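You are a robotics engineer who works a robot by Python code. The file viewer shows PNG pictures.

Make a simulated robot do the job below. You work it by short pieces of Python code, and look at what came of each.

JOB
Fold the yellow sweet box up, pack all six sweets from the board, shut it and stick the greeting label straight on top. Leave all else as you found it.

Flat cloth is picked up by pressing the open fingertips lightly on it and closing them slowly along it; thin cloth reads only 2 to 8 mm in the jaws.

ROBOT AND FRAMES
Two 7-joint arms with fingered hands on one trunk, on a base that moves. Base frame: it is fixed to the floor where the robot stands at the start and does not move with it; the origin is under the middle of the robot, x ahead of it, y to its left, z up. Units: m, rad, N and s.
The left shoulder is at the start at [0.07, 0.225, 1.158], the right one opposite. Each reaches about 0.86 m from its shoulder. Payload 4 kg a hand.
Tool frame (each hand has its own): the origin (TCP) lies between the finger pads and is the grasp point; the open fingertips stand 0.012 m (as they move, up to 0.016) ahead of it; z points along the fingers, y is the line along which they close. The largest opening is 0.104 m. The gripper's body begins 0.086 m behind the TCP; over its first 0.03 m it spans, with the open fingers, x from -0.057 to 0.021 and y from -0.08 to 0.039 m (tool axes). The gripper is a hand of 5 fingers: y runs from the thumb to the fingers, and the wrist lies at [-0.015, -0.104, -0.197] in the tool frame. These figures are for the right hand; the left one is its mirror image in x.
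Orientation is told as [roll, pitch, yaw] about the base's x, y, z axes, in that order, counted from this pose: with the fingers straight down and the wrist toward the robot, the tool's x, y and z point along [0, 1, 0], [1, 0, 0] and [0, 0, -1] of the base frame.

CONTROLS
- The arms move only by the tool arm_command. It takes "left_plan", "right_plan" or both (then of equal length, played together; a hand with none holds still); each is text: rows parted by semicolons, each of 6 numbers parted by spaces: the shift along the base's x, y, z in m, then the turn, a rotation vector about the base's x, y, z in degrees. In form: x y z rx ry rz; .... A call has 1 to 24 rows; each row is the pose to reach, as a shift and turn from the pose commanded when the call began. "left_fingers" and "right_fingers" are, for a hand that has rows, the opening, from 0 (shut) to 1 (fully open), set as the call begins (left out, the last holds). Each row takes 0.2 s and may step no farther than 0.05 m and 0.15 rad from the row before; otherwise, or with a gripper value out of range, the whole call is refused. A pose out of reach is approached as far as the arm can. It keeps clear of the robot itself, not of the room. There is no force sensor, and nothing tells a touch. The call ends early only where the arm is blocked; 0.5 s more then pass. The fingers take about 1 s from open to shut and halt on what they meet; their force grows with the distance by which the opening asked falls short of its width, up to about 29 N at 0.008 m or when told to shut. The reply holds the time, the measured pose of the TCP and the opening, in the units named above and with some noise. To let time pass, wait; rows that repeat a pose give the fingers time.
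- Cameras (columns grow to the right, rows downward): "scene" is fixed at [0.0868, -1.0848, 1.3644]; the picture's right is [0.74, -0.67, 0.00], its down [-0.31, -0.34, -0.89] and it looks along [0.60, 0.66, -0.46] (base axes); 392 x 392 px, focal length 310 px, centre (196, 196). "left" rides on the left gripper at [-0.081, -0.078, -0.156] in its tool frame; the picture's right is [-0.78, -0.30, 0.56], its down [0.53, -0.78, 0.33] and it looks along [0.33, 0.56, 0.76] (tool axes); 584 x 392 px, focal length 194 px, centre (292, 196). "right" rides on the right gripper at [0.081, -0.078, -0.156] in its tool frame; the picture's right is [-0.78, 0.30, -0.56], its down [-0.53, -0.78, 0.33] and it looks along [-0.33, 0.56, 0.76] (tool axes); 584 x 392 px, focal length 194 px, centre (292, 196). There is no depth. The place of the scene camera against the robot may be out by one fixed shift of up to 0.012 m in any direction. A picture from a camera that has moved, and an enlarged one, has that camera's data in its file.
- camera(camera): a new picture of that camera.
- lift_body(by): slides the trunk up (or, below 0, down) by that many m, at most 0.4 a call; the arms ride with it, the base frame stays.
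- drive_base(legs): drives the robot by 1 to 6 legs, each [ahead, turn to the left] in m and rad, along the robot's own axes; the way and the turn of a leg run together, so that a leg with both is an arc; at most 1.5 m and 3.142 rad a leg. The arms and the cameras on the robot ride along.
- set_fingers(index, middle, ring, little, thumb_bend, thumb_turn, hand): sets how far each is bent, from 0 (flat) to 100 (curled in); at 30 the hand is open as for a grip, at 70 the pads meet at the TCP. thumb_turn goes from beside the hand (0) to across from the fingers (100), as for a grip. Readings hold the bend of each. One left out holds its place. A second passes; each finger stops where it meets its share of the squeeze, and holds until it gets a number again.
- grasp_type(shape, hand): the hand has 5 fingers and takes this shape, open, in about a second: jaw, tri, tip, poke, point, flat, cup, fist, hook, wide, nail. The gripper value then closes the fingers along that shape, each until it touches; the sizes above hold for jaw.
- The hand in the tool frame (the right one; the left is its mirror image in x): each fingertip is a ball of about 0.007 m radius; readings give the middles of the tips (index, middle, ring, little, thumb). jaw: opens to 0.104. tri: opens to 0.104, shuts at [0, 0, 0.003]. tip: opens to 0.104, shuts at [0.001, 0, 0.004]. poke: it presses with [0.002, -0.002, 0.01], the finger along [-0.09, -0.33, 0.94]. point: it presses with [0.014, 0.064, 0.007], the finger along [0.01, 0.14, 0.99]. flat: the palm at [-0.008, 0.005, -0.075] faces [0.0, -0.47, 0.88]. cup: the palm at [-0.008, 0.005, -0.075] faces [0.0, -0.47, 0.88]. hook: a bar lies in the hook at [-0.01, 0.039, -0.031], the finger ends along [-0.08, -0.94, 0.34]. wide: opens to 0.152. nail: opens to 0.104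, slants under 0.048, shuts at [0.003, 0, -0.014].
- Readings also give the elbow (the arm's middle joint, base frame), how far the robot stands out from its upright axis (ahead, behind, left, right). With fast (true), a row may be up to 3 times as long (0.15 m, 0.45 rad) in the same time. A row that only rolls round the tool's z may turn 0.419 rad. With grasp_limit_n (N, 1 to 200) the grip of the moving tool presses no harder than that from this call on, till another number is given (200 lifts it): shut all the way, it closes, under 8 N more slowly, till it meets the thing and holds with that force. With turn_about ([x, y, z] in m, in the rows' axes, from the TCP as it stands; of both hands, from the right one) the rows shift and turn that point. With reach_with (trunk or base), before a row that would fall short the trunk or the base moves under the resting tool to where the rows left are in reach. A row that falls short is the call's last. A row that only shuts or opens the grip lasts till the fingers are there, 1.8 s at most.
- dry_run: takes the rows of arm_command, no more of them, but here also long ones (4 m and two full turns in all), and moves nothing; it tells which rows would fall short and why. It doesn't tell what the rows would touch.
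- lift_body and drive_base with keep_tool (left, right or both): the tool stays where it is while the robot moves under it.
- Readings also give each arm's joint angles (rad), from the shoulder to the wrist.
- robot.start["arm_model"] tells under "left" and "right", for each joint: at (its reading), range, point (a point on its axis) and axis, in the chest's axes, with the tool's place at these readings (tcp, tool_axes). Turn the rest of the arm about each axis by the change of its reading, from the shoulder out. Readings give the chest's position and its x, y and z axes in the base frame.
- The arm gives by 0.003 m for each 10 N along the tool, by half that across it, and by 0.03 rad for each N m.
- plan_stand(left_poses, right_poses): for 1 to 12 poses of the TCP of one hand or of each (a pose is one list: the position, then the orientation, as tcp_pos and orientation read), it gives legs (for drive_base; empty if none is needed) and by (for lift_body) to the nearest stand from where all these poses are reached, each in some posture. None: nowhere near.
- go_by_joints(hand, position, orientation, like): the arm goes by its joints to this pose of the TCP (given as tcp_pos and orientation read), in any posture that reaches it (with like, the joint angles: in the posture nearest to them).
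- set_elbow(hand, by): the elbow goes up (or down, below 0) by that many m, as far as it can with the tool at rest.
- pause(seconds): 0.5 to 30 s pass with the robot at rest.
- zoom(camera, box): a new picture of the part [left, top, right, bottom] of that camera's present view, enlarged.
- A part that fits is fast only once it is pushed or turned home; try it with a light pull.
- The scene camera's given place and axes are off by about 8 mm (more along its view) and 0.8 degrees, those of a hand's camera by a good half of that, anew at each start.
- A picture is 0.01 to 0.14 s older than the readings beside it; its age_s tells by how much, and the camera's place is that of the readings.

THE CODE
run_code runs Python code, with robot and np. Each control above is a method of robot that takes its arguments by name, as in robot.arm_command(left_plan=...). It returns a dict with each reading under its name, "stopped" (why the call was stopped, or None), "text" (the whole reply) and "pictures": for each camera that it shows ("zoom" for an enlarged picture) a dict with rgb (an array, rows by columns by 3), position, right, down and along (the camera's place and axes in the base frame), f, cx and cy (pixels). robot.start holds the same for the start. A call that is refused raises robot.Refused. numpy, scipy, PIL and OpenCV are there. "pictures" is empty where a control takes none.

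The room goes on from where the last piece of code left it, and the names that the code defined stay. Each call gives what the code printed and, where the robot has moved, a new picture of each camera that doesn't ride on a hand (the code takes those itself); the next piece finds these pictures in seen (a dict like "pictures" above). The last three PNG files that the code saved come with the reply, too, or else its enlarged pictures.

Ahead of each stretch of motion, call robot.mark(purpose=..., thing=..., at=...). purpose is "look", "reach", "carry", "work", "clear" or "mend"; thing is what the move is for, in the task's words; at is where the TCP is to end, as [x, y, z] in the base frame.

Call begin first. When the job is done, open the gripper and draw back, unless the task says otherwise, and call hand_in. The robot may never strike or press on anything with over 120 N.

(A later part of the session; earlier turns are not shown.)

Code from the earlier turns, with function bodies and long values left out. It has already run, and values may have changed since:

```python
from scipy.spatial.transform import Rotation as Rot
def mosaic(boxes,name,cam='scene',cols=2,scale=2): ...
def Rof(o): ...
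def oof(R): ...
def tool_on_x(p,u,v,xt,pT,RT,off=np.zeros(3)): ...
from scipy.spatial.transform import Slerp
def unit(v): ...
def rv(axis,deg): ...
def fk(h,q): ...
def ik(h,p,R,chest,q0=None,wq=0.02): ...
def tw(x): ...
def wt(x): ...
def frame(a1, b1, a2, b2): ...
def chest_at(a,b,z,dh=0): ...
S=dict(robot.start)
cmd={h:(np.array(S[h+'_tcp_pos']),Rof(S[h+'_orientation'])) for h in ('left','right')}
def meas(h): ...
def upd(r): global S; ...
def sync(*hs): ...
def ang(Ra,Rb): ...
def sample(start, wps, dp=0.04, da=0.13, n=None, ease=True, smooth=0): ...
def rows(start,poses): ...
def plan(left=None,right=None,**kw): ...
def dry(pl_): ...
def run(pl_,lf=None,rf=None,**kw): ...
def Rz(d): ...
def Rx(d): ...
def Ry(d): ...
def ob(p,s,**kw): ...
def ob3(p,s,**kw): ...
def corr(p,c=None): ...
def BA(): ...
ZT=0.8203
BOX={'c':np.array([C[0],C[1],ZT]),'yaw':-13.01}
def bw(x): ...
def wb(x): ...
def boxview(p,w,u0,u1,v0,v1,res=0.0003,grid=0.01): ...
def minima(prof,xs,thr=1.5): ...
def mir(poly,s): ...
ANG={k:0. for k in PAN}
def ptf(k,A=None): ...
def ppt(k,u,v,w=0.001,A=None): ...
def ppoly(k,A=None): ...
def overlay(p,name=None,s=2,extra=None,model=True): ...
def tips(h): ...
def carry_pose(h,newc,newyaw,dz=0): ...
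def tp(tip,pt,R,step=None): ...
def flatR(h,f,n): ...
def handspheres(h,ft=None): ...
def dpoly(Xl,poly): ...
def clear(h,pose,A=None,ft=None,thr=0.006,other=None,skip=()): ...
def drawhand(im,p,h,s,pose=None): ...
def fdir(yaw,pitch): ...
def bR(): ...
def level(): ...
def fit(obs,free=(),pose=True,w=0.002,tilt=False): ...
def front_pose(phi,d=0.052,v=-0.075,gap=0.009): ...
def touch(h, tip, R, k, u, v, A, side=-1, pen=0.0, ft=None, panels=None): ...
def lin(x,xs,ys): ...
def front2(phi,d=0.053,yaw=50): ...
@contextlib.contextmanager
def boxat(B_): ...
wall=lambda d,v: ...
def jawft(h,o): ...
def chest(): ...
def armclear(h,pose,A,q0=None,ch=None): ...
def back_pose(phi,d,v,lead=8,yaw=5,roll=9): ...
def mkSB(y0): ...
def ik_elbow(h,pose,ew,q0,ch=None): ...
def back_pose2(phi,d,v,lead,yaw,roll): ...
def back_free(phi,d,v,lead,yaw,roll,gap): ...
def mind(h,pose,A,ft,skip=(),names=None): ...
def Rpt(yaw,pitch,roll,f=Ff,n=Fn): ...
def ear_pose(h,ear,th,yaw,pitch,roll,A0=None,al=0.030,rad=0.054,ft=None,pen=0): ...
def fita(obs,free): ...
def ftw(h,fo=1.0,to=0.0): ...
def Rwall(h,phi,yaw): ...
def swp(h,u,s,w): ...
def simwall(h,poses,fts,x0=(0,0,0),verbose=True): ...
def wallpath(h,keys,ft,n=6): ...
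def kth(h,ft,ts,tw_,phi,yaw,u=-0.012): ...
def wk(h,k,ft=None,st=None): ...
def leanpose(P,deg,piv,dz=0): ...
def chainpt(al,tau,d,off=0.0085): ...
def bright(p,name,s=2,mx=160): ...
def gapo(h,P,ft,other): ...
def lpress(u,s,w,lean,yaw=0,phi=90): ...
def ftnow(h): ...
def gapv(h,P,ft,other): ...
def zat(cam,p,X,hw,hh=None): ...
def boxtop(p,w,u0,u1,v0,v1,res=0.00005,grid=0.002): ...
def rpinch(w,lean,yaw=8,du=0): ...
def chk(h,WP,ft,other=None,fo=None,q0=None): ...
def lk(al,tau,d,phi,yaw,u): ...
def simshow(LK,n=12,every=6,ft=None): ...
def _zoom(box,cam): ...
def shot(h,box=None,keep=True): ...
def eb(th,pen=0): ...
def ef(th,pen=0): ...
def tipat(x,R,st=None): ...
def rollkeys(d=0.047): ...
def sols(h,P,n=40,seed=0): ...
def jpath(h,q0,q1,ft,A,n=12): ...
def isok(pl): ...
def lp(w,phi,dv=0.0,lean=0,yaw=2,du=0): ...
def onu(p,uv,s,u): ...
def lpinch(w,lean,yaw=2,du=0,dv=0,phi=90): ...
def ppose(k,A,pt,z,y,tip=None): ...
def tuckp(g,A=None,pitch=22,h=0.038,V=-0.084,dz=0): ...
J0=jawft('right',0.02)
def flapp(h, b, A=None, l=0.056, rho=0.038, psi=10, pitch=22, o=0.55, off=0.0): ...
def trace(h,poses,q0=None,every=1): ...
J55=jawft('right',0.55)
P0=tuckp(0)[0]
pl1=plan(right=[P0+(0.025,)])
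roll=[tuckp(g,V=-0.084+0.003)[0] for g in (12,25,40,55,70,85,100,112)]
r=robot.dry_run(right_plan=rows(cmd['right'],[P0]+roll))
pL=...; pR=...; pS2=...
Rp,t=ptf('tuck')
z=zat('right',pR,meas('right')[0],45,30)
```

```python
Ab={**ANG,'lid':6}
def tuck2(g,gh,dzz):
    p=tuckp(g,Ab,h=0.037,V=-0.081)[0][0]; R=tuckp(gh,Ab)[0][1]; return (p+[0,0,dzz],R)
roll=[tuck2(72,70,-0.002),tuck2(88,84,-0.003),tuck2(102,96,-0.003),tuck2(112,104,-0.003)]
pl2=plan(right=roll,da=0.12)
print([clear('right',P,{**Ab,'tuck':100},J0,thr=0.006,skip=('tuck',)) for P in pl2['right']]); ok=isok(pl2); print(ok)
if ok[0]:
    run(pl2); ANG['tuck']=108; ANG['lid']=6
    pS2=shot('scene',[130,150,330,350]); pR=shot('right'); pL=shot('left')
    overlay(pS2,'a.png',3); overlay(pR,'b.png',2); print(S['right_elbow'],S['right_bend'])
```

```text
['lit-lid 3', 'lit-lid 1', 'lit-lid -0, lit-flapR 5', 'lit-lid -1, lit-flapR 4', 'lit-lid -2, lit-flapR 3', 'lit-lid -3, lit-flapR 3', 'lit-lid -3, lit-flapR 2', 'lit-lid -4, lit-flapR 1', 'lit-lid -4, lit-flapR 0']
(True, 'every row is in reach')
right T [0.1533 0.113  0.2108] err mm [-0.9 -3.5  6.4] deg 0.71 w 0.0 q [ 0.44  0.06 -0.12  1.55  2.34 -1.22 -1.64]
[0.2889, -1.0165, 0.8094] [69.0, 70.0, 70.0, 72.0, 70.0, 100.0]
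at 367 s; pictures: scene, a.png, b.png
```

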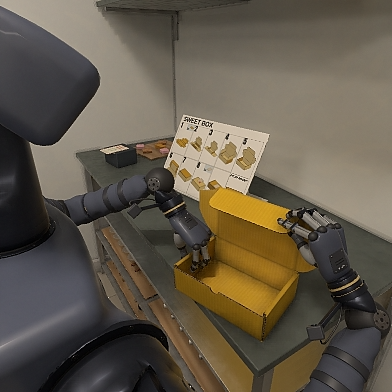

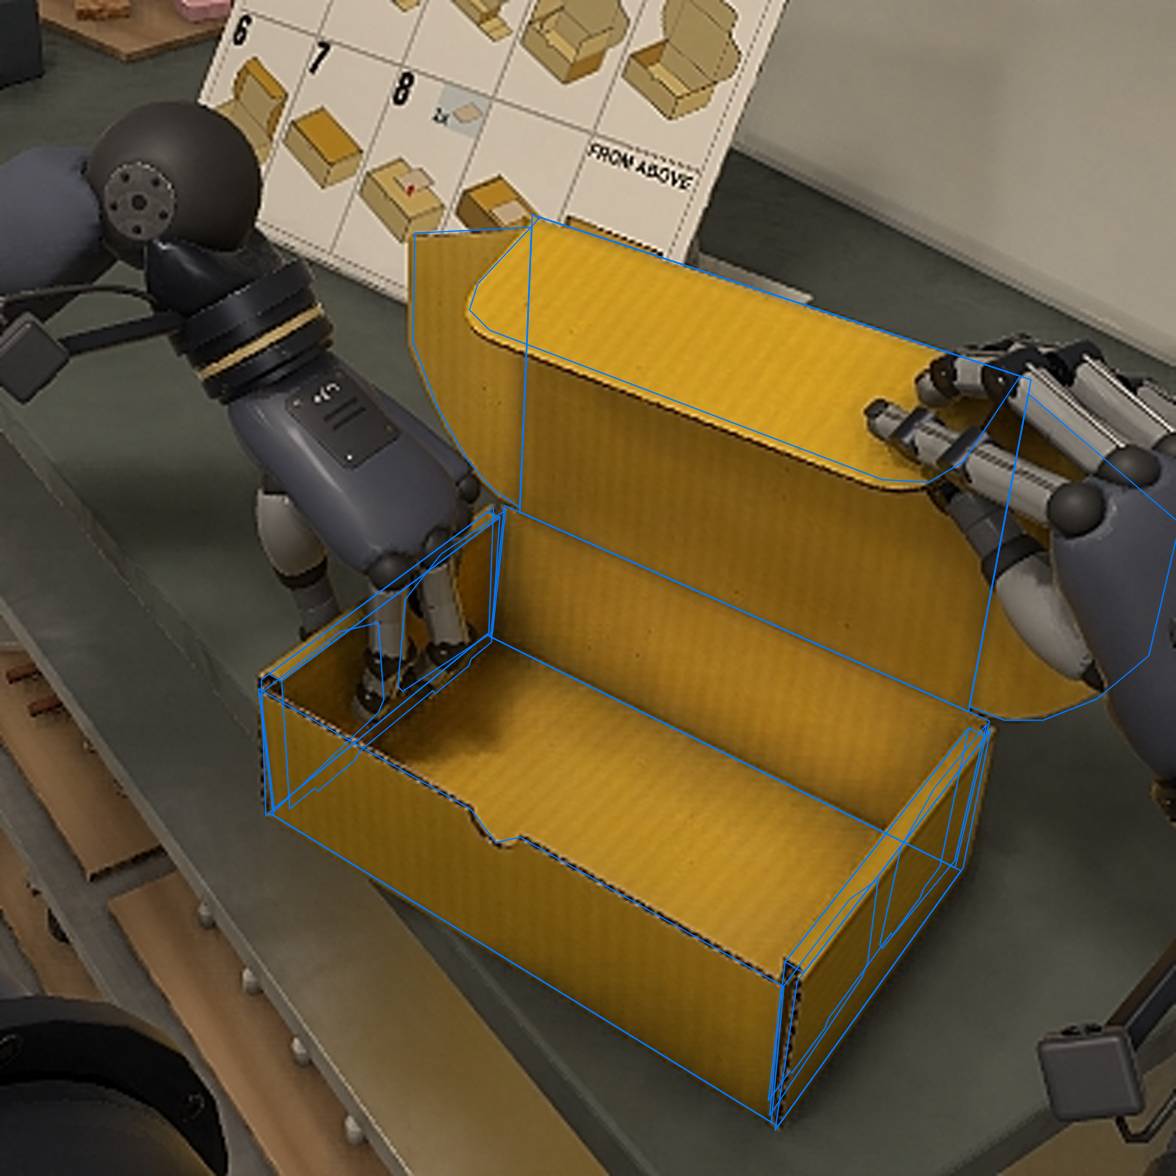

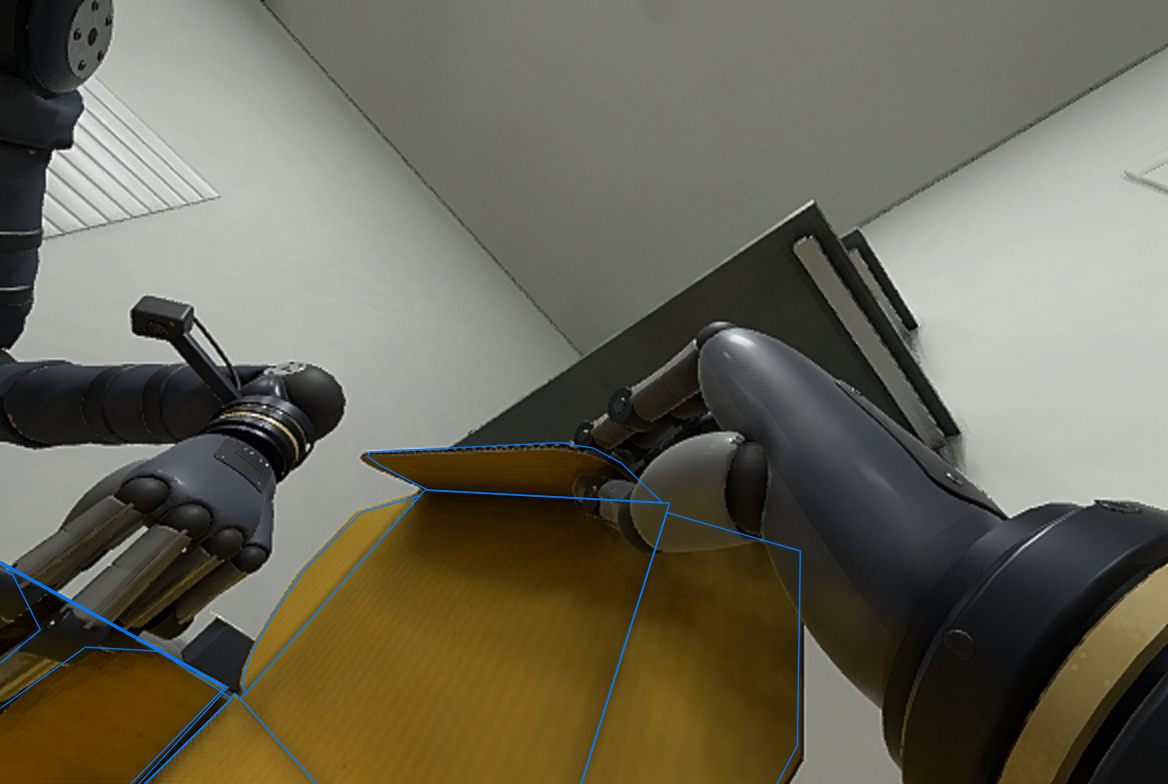

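```python
Pc=cmd['right']; ANG['tuck']=62
F0,A=flapp('right',11,off=0.010)
sl=Slerp([0,1],Rot.from_matrix([Pc[1],F0[1]]))
wl=[(Pc[0]-Pc[1][:,2]*0.012+[0,0,0.006],Pc[1],0.012),(Pc[0]-Pc[1][:,2]*0.05+[0,0,0.008],Pc[1],0.03),(bw([0.03,-0.185,0.195]),sl(0.3).as_matrix()),(bw([0.075,-0.205,0.16]),sl(0.75).as_matrix()),(bw([0.128,-0.195,0.142]),F0[1]),(F0[0]+bR()@[0.004,-0.02,0.005],F0[1],0.03),F0+(0.025,)]
pl1=plan(right=wl,da=0.145)
for P in pl1['right']: print(np.round(wb(P[0]),3),clear('right',P,ANG,J55,thr=0.008))
ok=isok(pl1); print(ok); q=trace('right',pl1['right']+[flapp('right',b)[0] for b in (30,60,90,120,140)],every=4)
```

```text
[ 0.046 -0.086  0.207] mid-tuck -4
[ 0.039 -0.103  0.209] mid-tuck -5
[ 0.03  -0.129  0.207] 
[ 0.03  -0.145  0.204] 
[ 0.03  -0.16   0.201] 
[ 0.03  -0.175  0.197] 
[ 0.033 -0.186  0.193] 
[ 0.04  -0.19   0.187] 
[ 0.048 -0.193  0.181] 
[ 0.056 -0.197  0.175] 
[ 0.064 -0.2    0.169] 
[ 0.072 -0.204  0.162] 
[ 0.085 -0.203  0.157] 
[ 0.102 -0.2    0.151] 
[ 0.119 -0.197  0.145] 
[ 0.131 -0.183  0.139] 
[ 0.133 -0.156  0.132] 
[ 0.13  -0.144  0.129] 
(True, 'every row is in reach')
0 [ 0.43  0.07 -0.12  1.55  2.34 -1.23 -1.64] 0.0 0.0 elbow [ 0.29 -1.02  0.81]
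4 [ 0.36  0.29 -0.06  1.67  2.37 -1.1  -1.29] 0.0 0.0 elbow [ 0.26 -1.09  0.81]
8 [ 0.41  0.59 -0.21  1.71  2.29 -0.85 -0.7 ] 0.0 0.0 elbow [ 0.25 -1.18  0.85]
12 [ 0.7   0.76 -0.54  1.57  2.14 -0.85 -0.07] 0.0 0.0 elbow [ 0.29 -1.22  0.92]
16 [ 0.95  0.63 -0.79  1.36  1.99 -0.95  0.31] 0.0 0.0 elbow [ 0.36 -1.19  0.95]
20 [ 0.87  0.71 -0.84  1.65  1.89 -0.79  0.49] 0.0 0.0 elbow [ 0.33 -1.21  0.94]
22 [ 0.91  0.65 -0.89  1.65  1.81 -0.74  0.57] 0.0 0.0 elbow [ 0.34 -1.19  0.94]
at 367 s; pictures: scene
```

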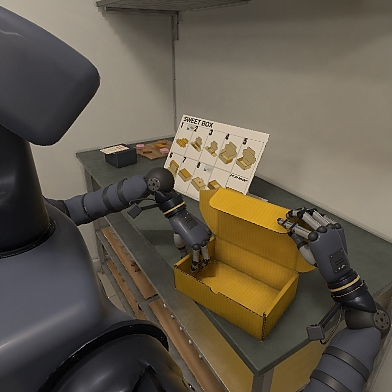

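```python
pl1={'right':[Pc]+pl1['right']}
robot.mark(purpose='reach',thing='right flap of the lid',at=[float(x) for x in F0[0]])
run(pl1,rf=0.55)
pS2=shot('scene',[140,150,340,350]); pR=shot('right'); pL=shot('left')
overlay(pS2,'a.png',3); overlay(pR,'b.png',2); overlay(pL,'c.png',2); print(S['right_elbow'],S['right_bend'],S['right_fingertips'])
```

```text
right T [0.2522 0.0837 0.1307] err mm [-0.2  0.4  1.7] deg 0.49 w 0.0573 q [ 0.95  0.64 -0.82  1.39  1.99 -0.9   0.33]
[0.3601, -1.1853, 0.9527] [48.0, 48.0, 48.0, 48.0, 48.0, 100.0] [[0.0057, 0.0345, 0.0036], [-0.0111, 0.0359, 0.0041], [-0.0282, 0.0357, -0.0001], [-0.0416, 0.0374, -0.0119], [0.0, -0.0368, 0.0029]]
at 373 s; pictures: scene, a.png, b.png, c.png
```

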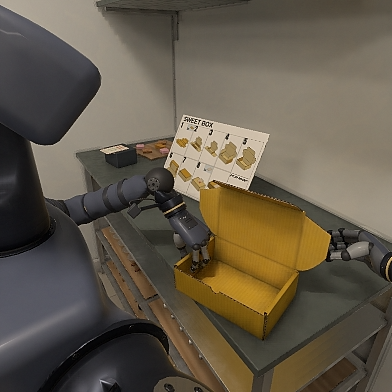

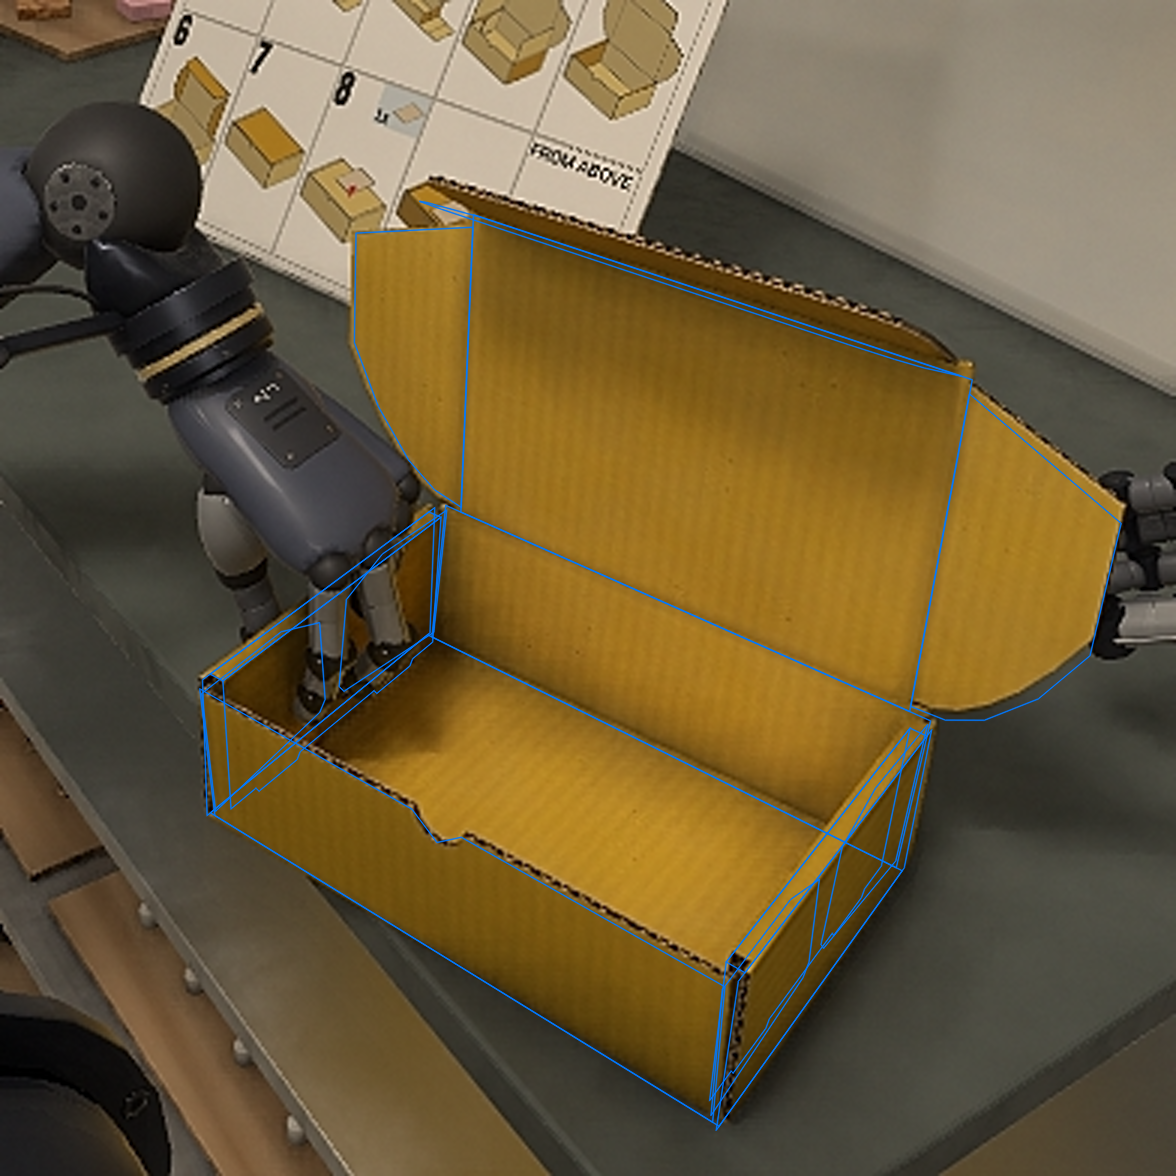

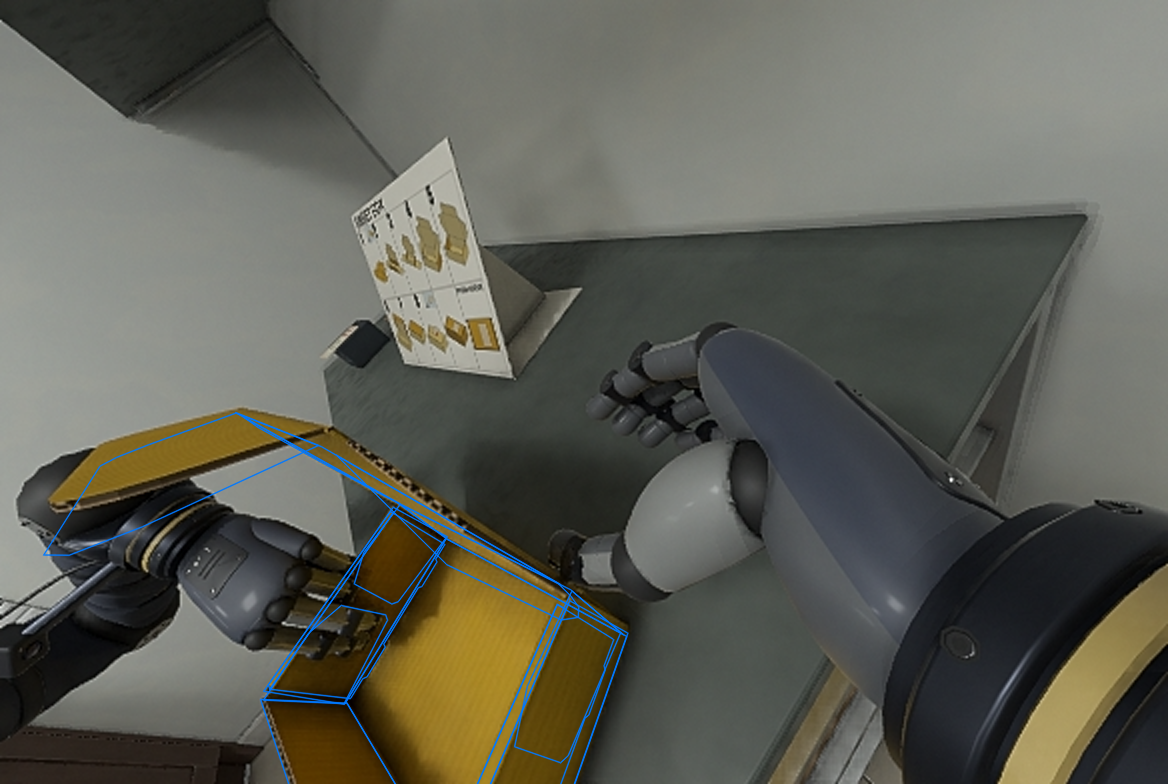

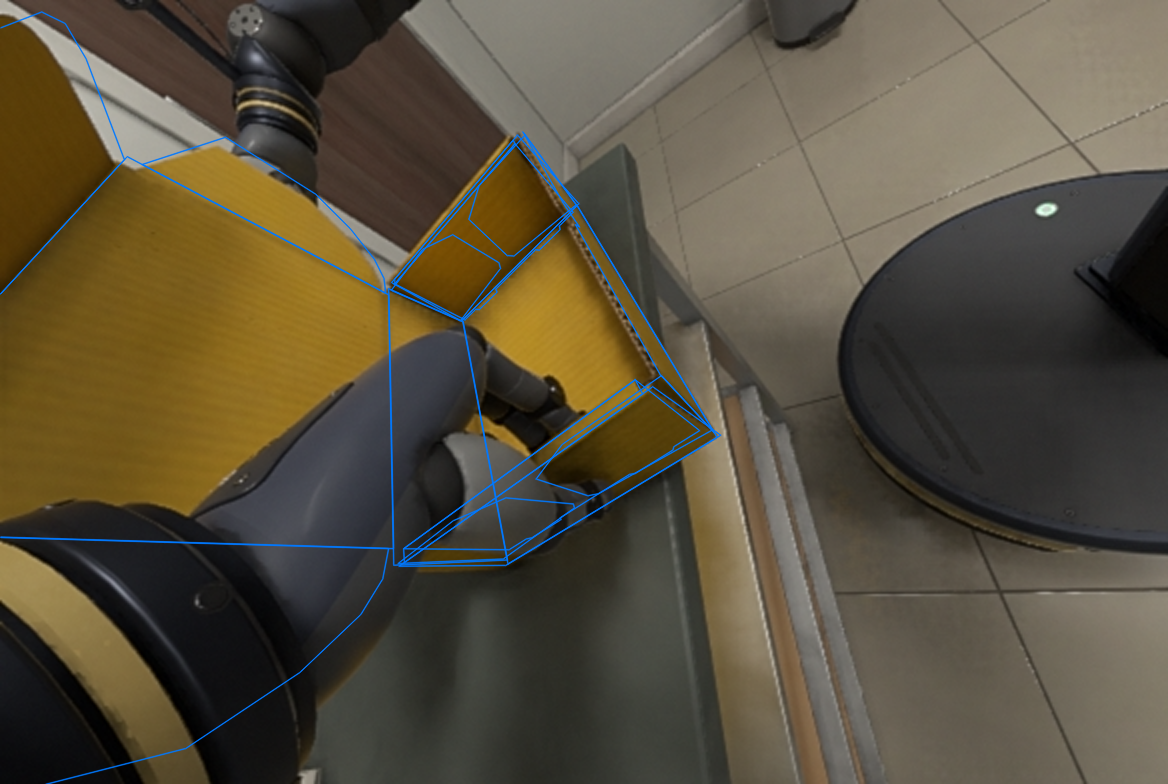

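```python
fit([(pS2,3,{'frontR':(727,974),'cutFR':(724,1124),'frontL':(201,683),'cutFL':(208,810),'flapL':(352,231),'flapL2':(351,341),'lidRf':(970,364),'flapR':(1126,508),'flapR2':(1093,640),'tuckL':(436,180),'cutLidR':(920,708),'notch':(444,842)}),(pR,2,{'lidRf':(241,409),'flapR':(349,447),'frontL':(263,699),'tuckR':(54,500)}),(pL,2,{'flapR':(222,147),'lidRf':(122,165),'cutFL':(718,436),'frontL':(658,378),'frontR':(514,132)})],free=['front','back','lid','tuck','flapR'],tilt=True)
b0,l0=ANG['back'],ANG['lid']
def lidA(b): return {**ANG,'back':lin(b,[11,35,90,130],[b0,89,89,87]),'lid':lin(b,[11,45,90,130],[l0,l0+2,l0+2,l0])}
wl=[flapp('right',b,lidA(b))[0]+(0.014,) for b in (12,25,40,60)]
pl1=plan(right=wl); ok=isok(pl1); print(ok,len(pl1['right']))
if ok[0]:
    robot.mark(purpose='work',thing='crease the right flap of the lid',at=[float(x) for x in flapp('right',140)[0][0]])
    run(pl1); A_=lidA(60); ANG.update(back=A_['back'],lid=A_['lid'],flapR=60)
    pS2=shot('scene',[140,150,340,350]); pR=shot('right'); pL=shot('left')
    overlay(pS2,'a.png',3); overlay(pR,'b.png',2)
```

```text
box in table [0.0832 0.1775 0.0007] yaw rel 19.49 tilt [-0.5  0.1  0. ] {'front': 84.9, 'back': 84.1, 'lid': 5.1, 'tuck': 52.6, 'flapR': 7.7} res mm [('frontR', 1.3), ('cutFR', 3.4), ('frontL', 1.5), ('cutFL', 2.9), ('flapL', 0.9), ('flapL2', 0.6), ('lidRf', 1.3), ('flapR', 0.9), ('flapR2', 0.6), ('tuckL', 3.9), ('cutLidR', 2.7), ('notch', 2.2), ('lidRf', 29.8), ('flapR', 37.9), ('frontL', 2.0), ('tuckR', 2.1), ('flapR', 4.6), ('lidRf', 3.7), ('cutFL', 3.1), ('frontL', 0.8), ('frontR', 2.4)]
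(True, 'every row is in reach') 5
right T [0.2031 0.0796 0.1326] err mm [ 2.3 -2.8  1.3] deg 0.3 w 0.0556 q [ 0.85  0.75 -0.8   1.65  1.96 -0.78  0.34]
at 374 s; pictures: scene, a.png, b.png
```

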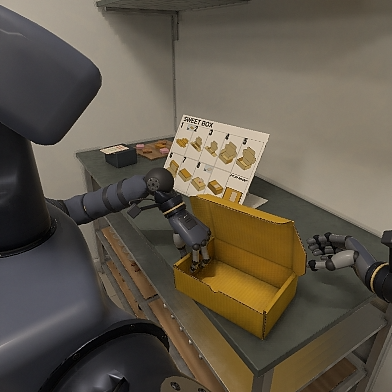

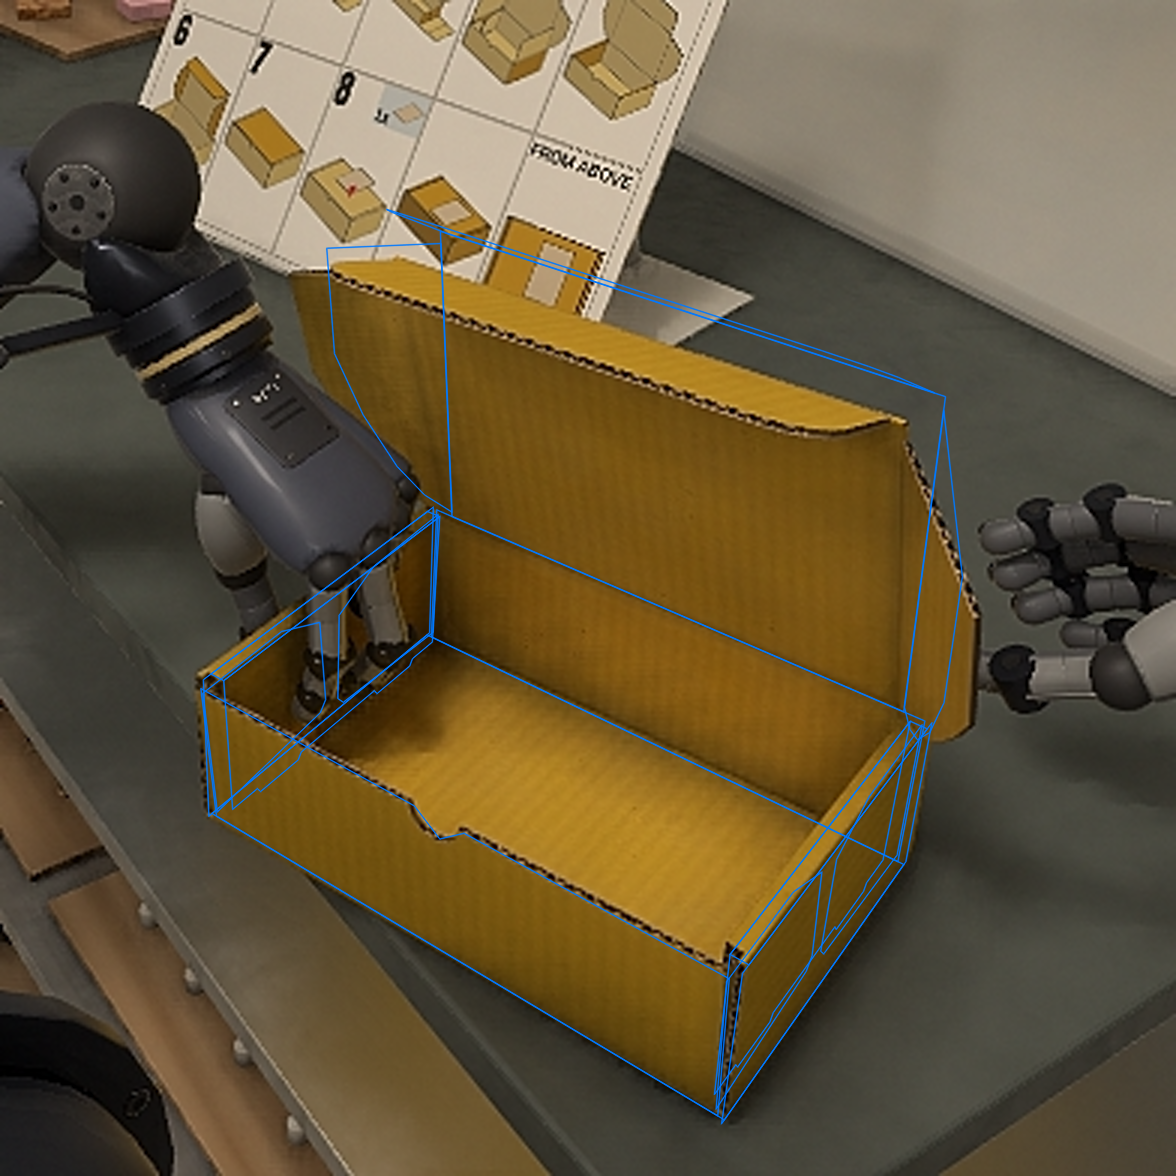

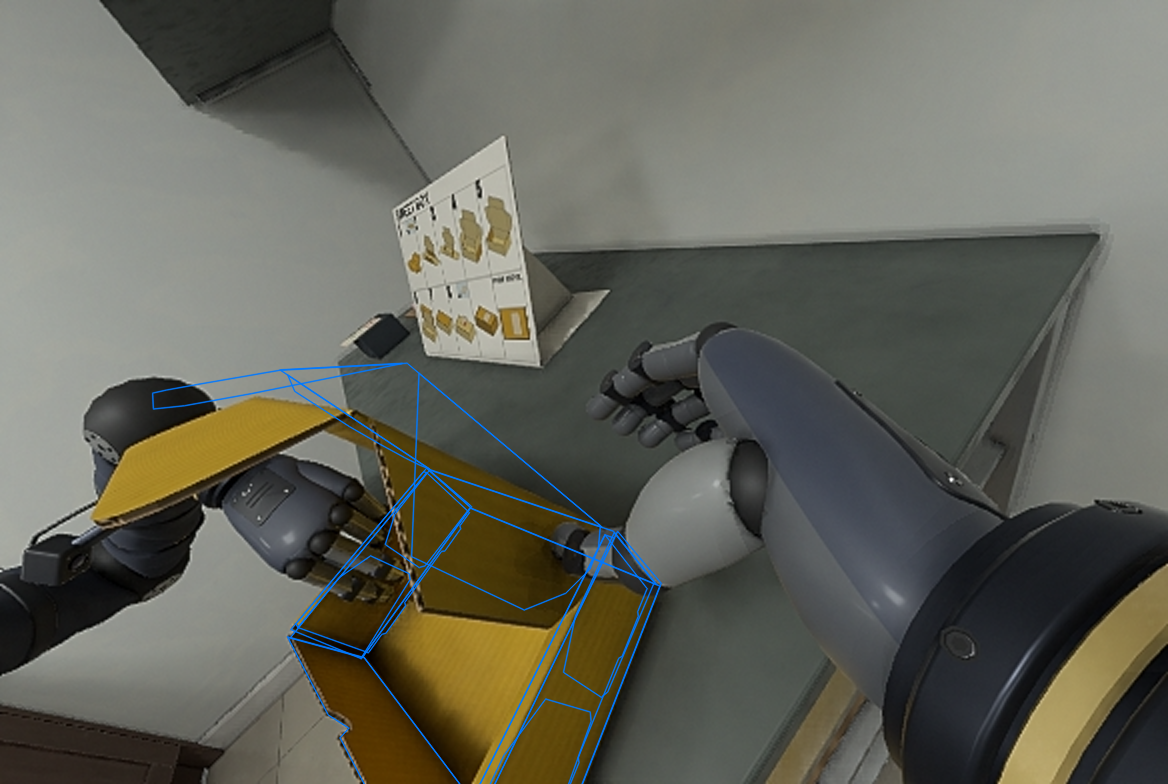

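```python
fit([(pS2,3,{'flapL':(291,272),'lidRf':(905,422),'flapR':(979,617),'flapR2':(975,722),'tuckL':(333,267),'frontR':(724,967),'cutFR':(724,1118),'frontL':(199,682),'cutFL':(207,810),'notch':(443,838)}),(pR,2,{'lidRf':(355,412),'flapR':(420,610),'flapR2':(548,628),'tuckR':(95,520),'lidLf':(258,398),'frontL':(290,636),'notch':(350,728)})],free=['front','back','lid','tuck','flapR','flapL'],tilt=True)
Rp,t=ptf('flapR'); print(np.round((wb(tips('right'))-t)@Rp-[0.1472,-0.107,0],4))
overlay(pS2,'a.png',3); overlay(pR,'b.png',2); z=zat('scene',shot('scene'),bw([0.06,-0.115,0.08]),20); bright(z,'c.png',2)
```

```text
box in table [0.0832 0.176  0.0026] yaw rel 19.06 tilt [-1.6 -0.4  0. ] {'front': 85.3, 'back': 87.1, 'lid': 18.5, 'tuck': 52.1, 'flapR': 44.5, 'flapL': 1.3} res mm [('flapL', 1.3), ('lidRf', 1.2), ('flapR', 0.3), ('flapR2', 0.9), ('tuckL', 0.5), ('frontR', 1.5), ('cutFR', 2.6), ('frontL', 2.6), ('cutFL', 4.5), ('notch', 1.9), ('lidRf', 2.4), ('flapR', 1.0), ('flapR2', 0.7), ('tuckR', 4.1), ('lidLf', 2.9), ('frontL', 1.0), ('notch', 2.1)]
[[ 0.049   0.0244 -0.046 ]
 [ 0.0329  0.0204 -0.0492]
 [ 0.0184  0.0127 -0.0555]
 [ 0.0094  0.0039 -0.0682]
 [ 0.0555 -0.0322 -0.0094]]
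at 374 s; pictures: a.png, b.png, c.png
```

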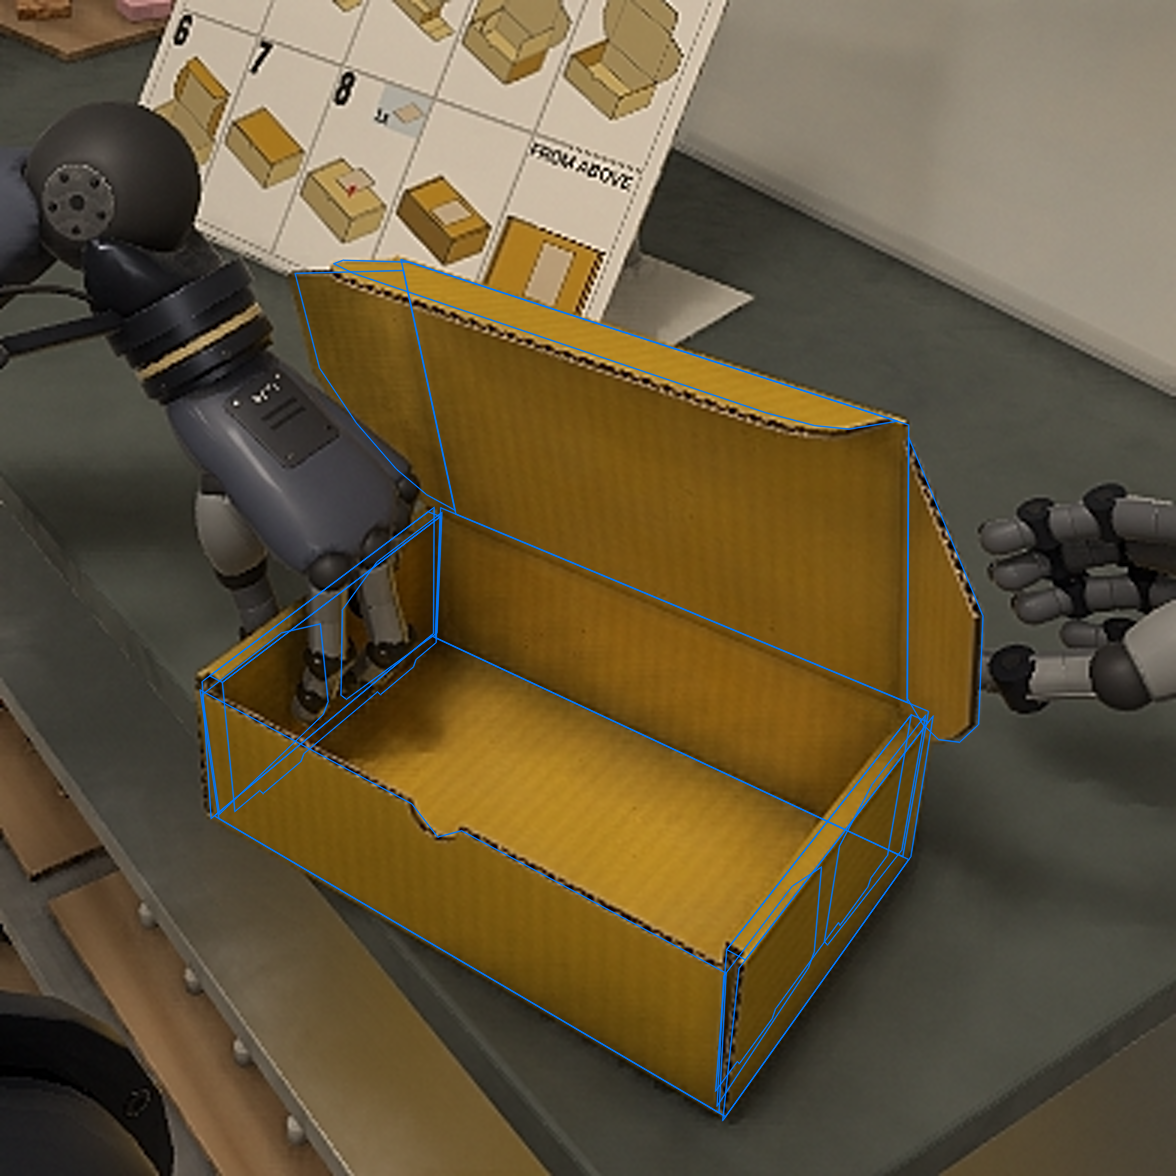

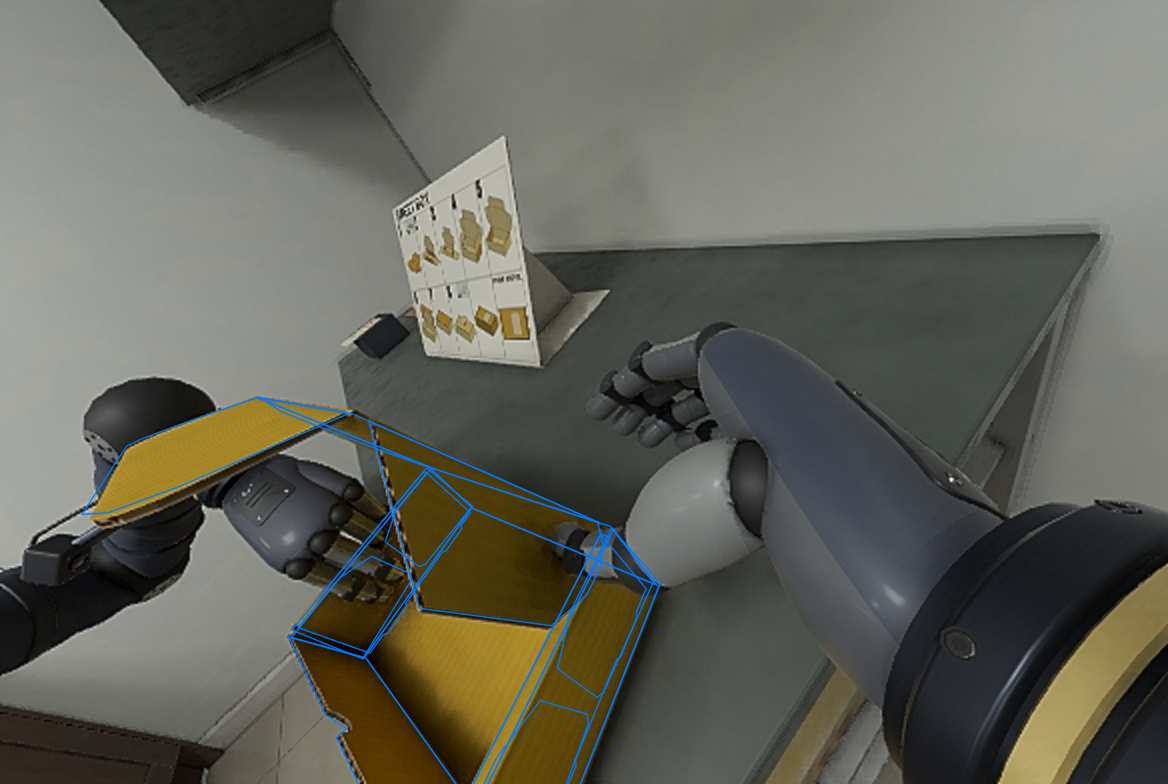

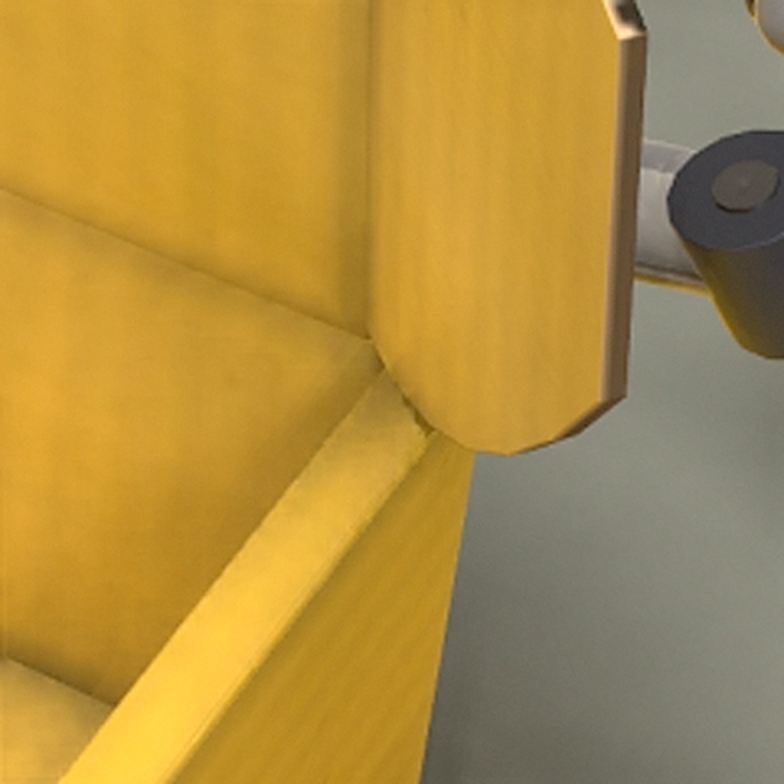

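```python
BOX['tilt']=np.array([-1.5,0,0])
def fk_(b,lid,rho,psi): return flapp('right',b,{**ANG,'back':87,'lid':lid},rho=rho,psi=psi,l=0.055)[0]+(0.014,)
wl=[fk_(62,17,0.034,10),fk_(80,14,0.036,9),fk_(100,11,0.038,7),fk_(120,9,0.039,4),fk_(140,8,0.040,0)]
pl1=plan(right=wl); ok=isok(pl1); print(ok,len(pl1['right']))
print(clear('right',wl[-1][:2],{**ANG,'back':87,'lid':8,'flapR':140},J55,thr=0.012))
if ok[0]:
    run(pl1); ANG.update(back=87,lid=8,flapR=140)
    pS2=shot('scene',[140,150,340,350]); pR=shot('right'); pL=shot('left')
    overlay(pS2,'a.png',3); overlay(pR,'b.png',2)
```

```text
(True, 'every row is in reach') 6
thumb-flapR 0
right T [0.1846 0.1236 0.1348] err mm [ 0.  -1.4  1.8] deg 0.3 w 0.0604 q [ 0.93  0.79 -1.01  1.87  1.48 -0.48  0.93]
at 376 s; pictures: scene, a.png, b.png
```

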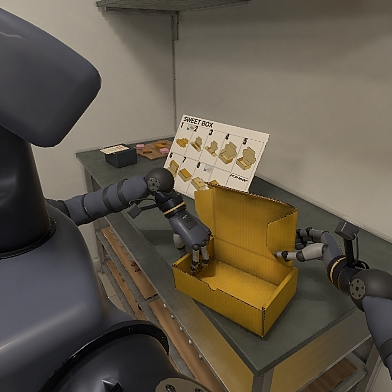

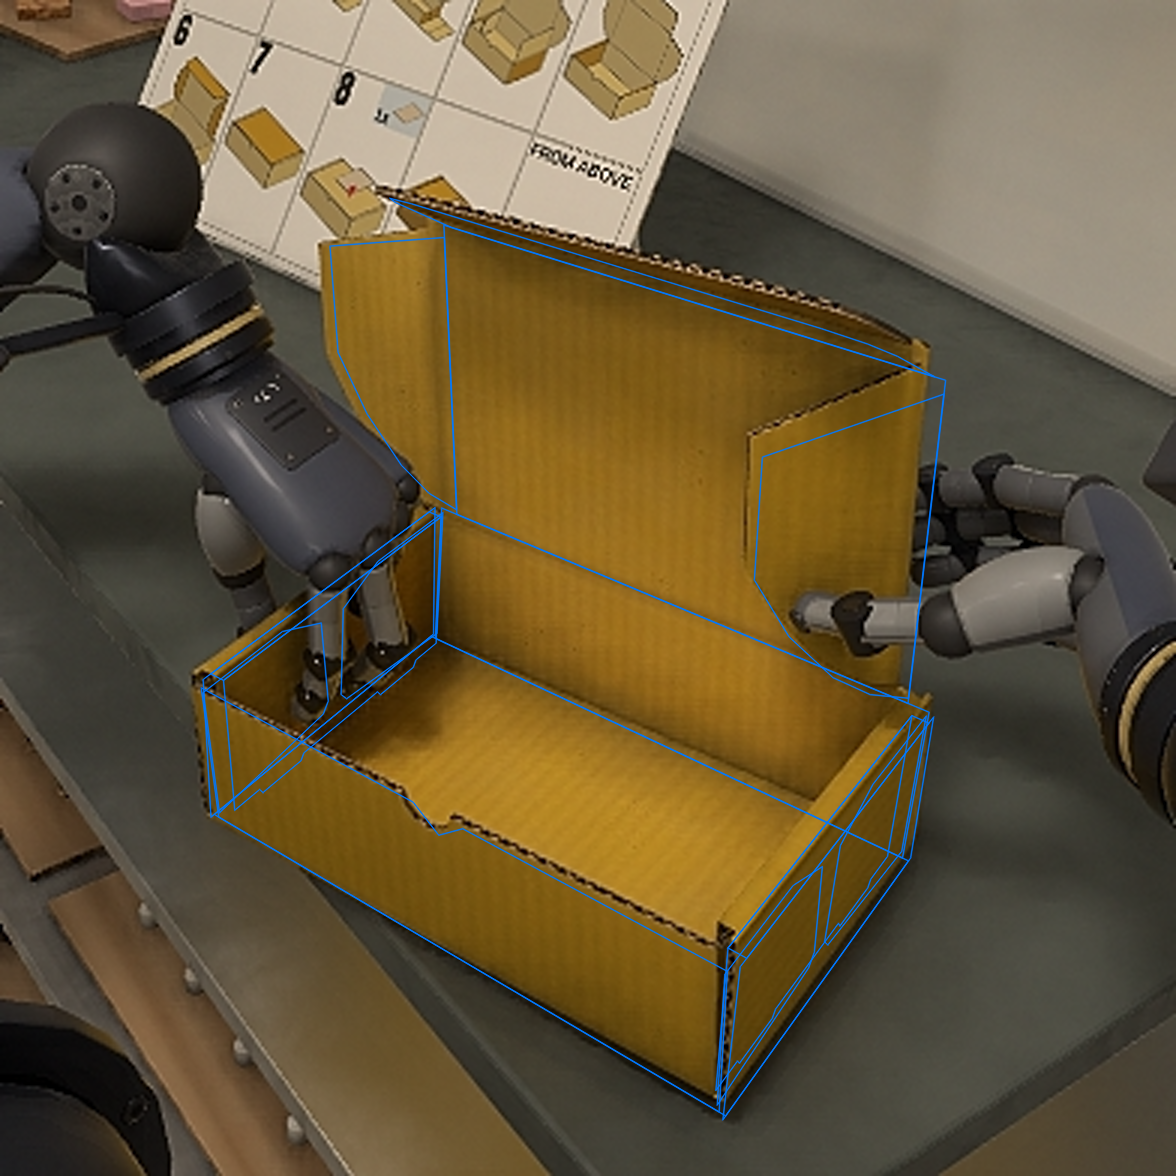

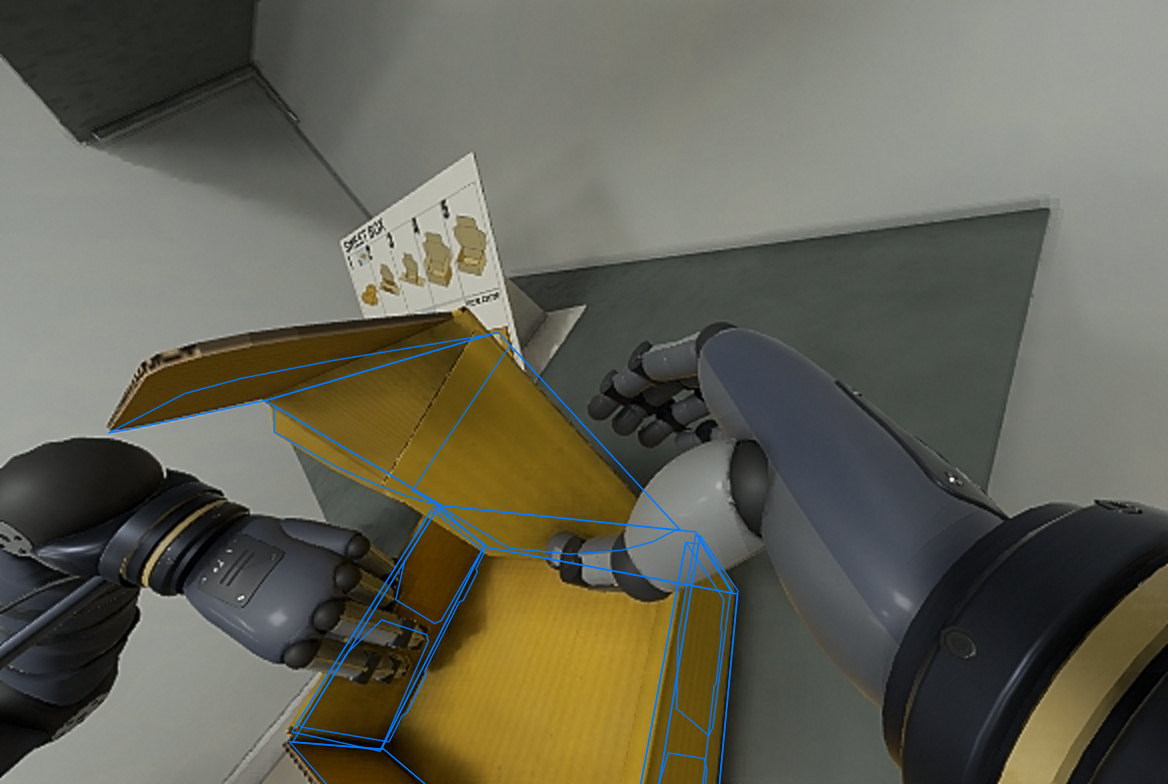

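```python
fit([(pS2,3,{'flapL':(320,243),'lidRf':(925,345),'flapR':(749,436),'flapR2':(745,560),'frontR':(718,940),'cutFR':(722,1102),'frontL':(193,680),'cutFL':(205,810),'notch':(437,828)}),(pR,2,{'lidRf':(465,310),'flapR':(386,480),'frontL':(284,742),'lidLf':(262,400)})],free=['front','back','lid','flapR'],tilt=True)
Rp,t=ptf('flapR'); print(np.round((wb(tips('right'))-t)@Rp-[0.1472,-0.107,0],4)[4])
Rp,t=ptf('lid'); print(np.round((wb(tips('right'))-t)@Rp-[0.1472,-0.107,0],4), np.round((wb(meas('right')[0])-t)@Rp-[0.1472,-0.107,0],4))
```

```text
box in table [0.0804 0.1752 0.008 ] yaw rel 19.1 tilt [-3.7  0.7  0. ] {'front': 85.4, 'back': 86.3, 'lid': 7.9, 'flapR': 135.9} res mm [('flapL', 1.2), ('lidRf', 1.0), ('flapR', 0.8), ('flapR2', 0.9), ('frontR', 1.5), ('cutFR', 2.6), ('frontL', 0.9), ('cutFL', 3.5), ('notch', 3.4), ('lidRf', 0.6), ('flapR', 0.6), ('frontL', 1.0), ('lidLf', 1.1)]
[ 0.0492 -0.0395 -0.0115]
[[ 0.0549  0.0213 -0.0366]
 [ 0.039   0.0161 -0.0383]
 [ 0.0243  0.0063 -0.0384]
 [ 0.0158 -0.0093 -0.0402]
 [ 0.0492  0.0196  0.0374]] [ 0.0501  0.0161 -0.0021]
at 376 s; pictures: none, as the robot has not moved
```

```python
Pc=cmd['right']; P1=(Pc[0]+bR()@[0,0.005,0],Pc[1])
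run({'right':[P1,P1]},rf=0,grasp_limit_n=12); print(S['right_bend'],S['right_fingertips'])
ANG['flapR']=175
pS2=shot('scene',[140,150,340,350]); pR=shot('right')
overlay(pS2,'a.png',3,model=False); overlay(pR,'b.png',2,model=False)
```

```text
right T [0.184  0.1291 0.1342] err mm [ 1.  -0.5  1.5] deg 0.31 w 0.046 q [ 0.93  0.78 -1.01  1.87  1.46 -0.48  0.96]
[57.0, 57.0, 57.0, 58.0, 47.0, 100.0] [[0.0063, 0.0248, 0.0036], [-0.0119, 0.0236, 0.004], [-0.028, 0.0237, -0.0005], [-0.0421, 0.0261, -0.0116], [-0.0006, -0.0396, 0.0031]]
at 379 s; pictures: scene, a.png, b.png
```

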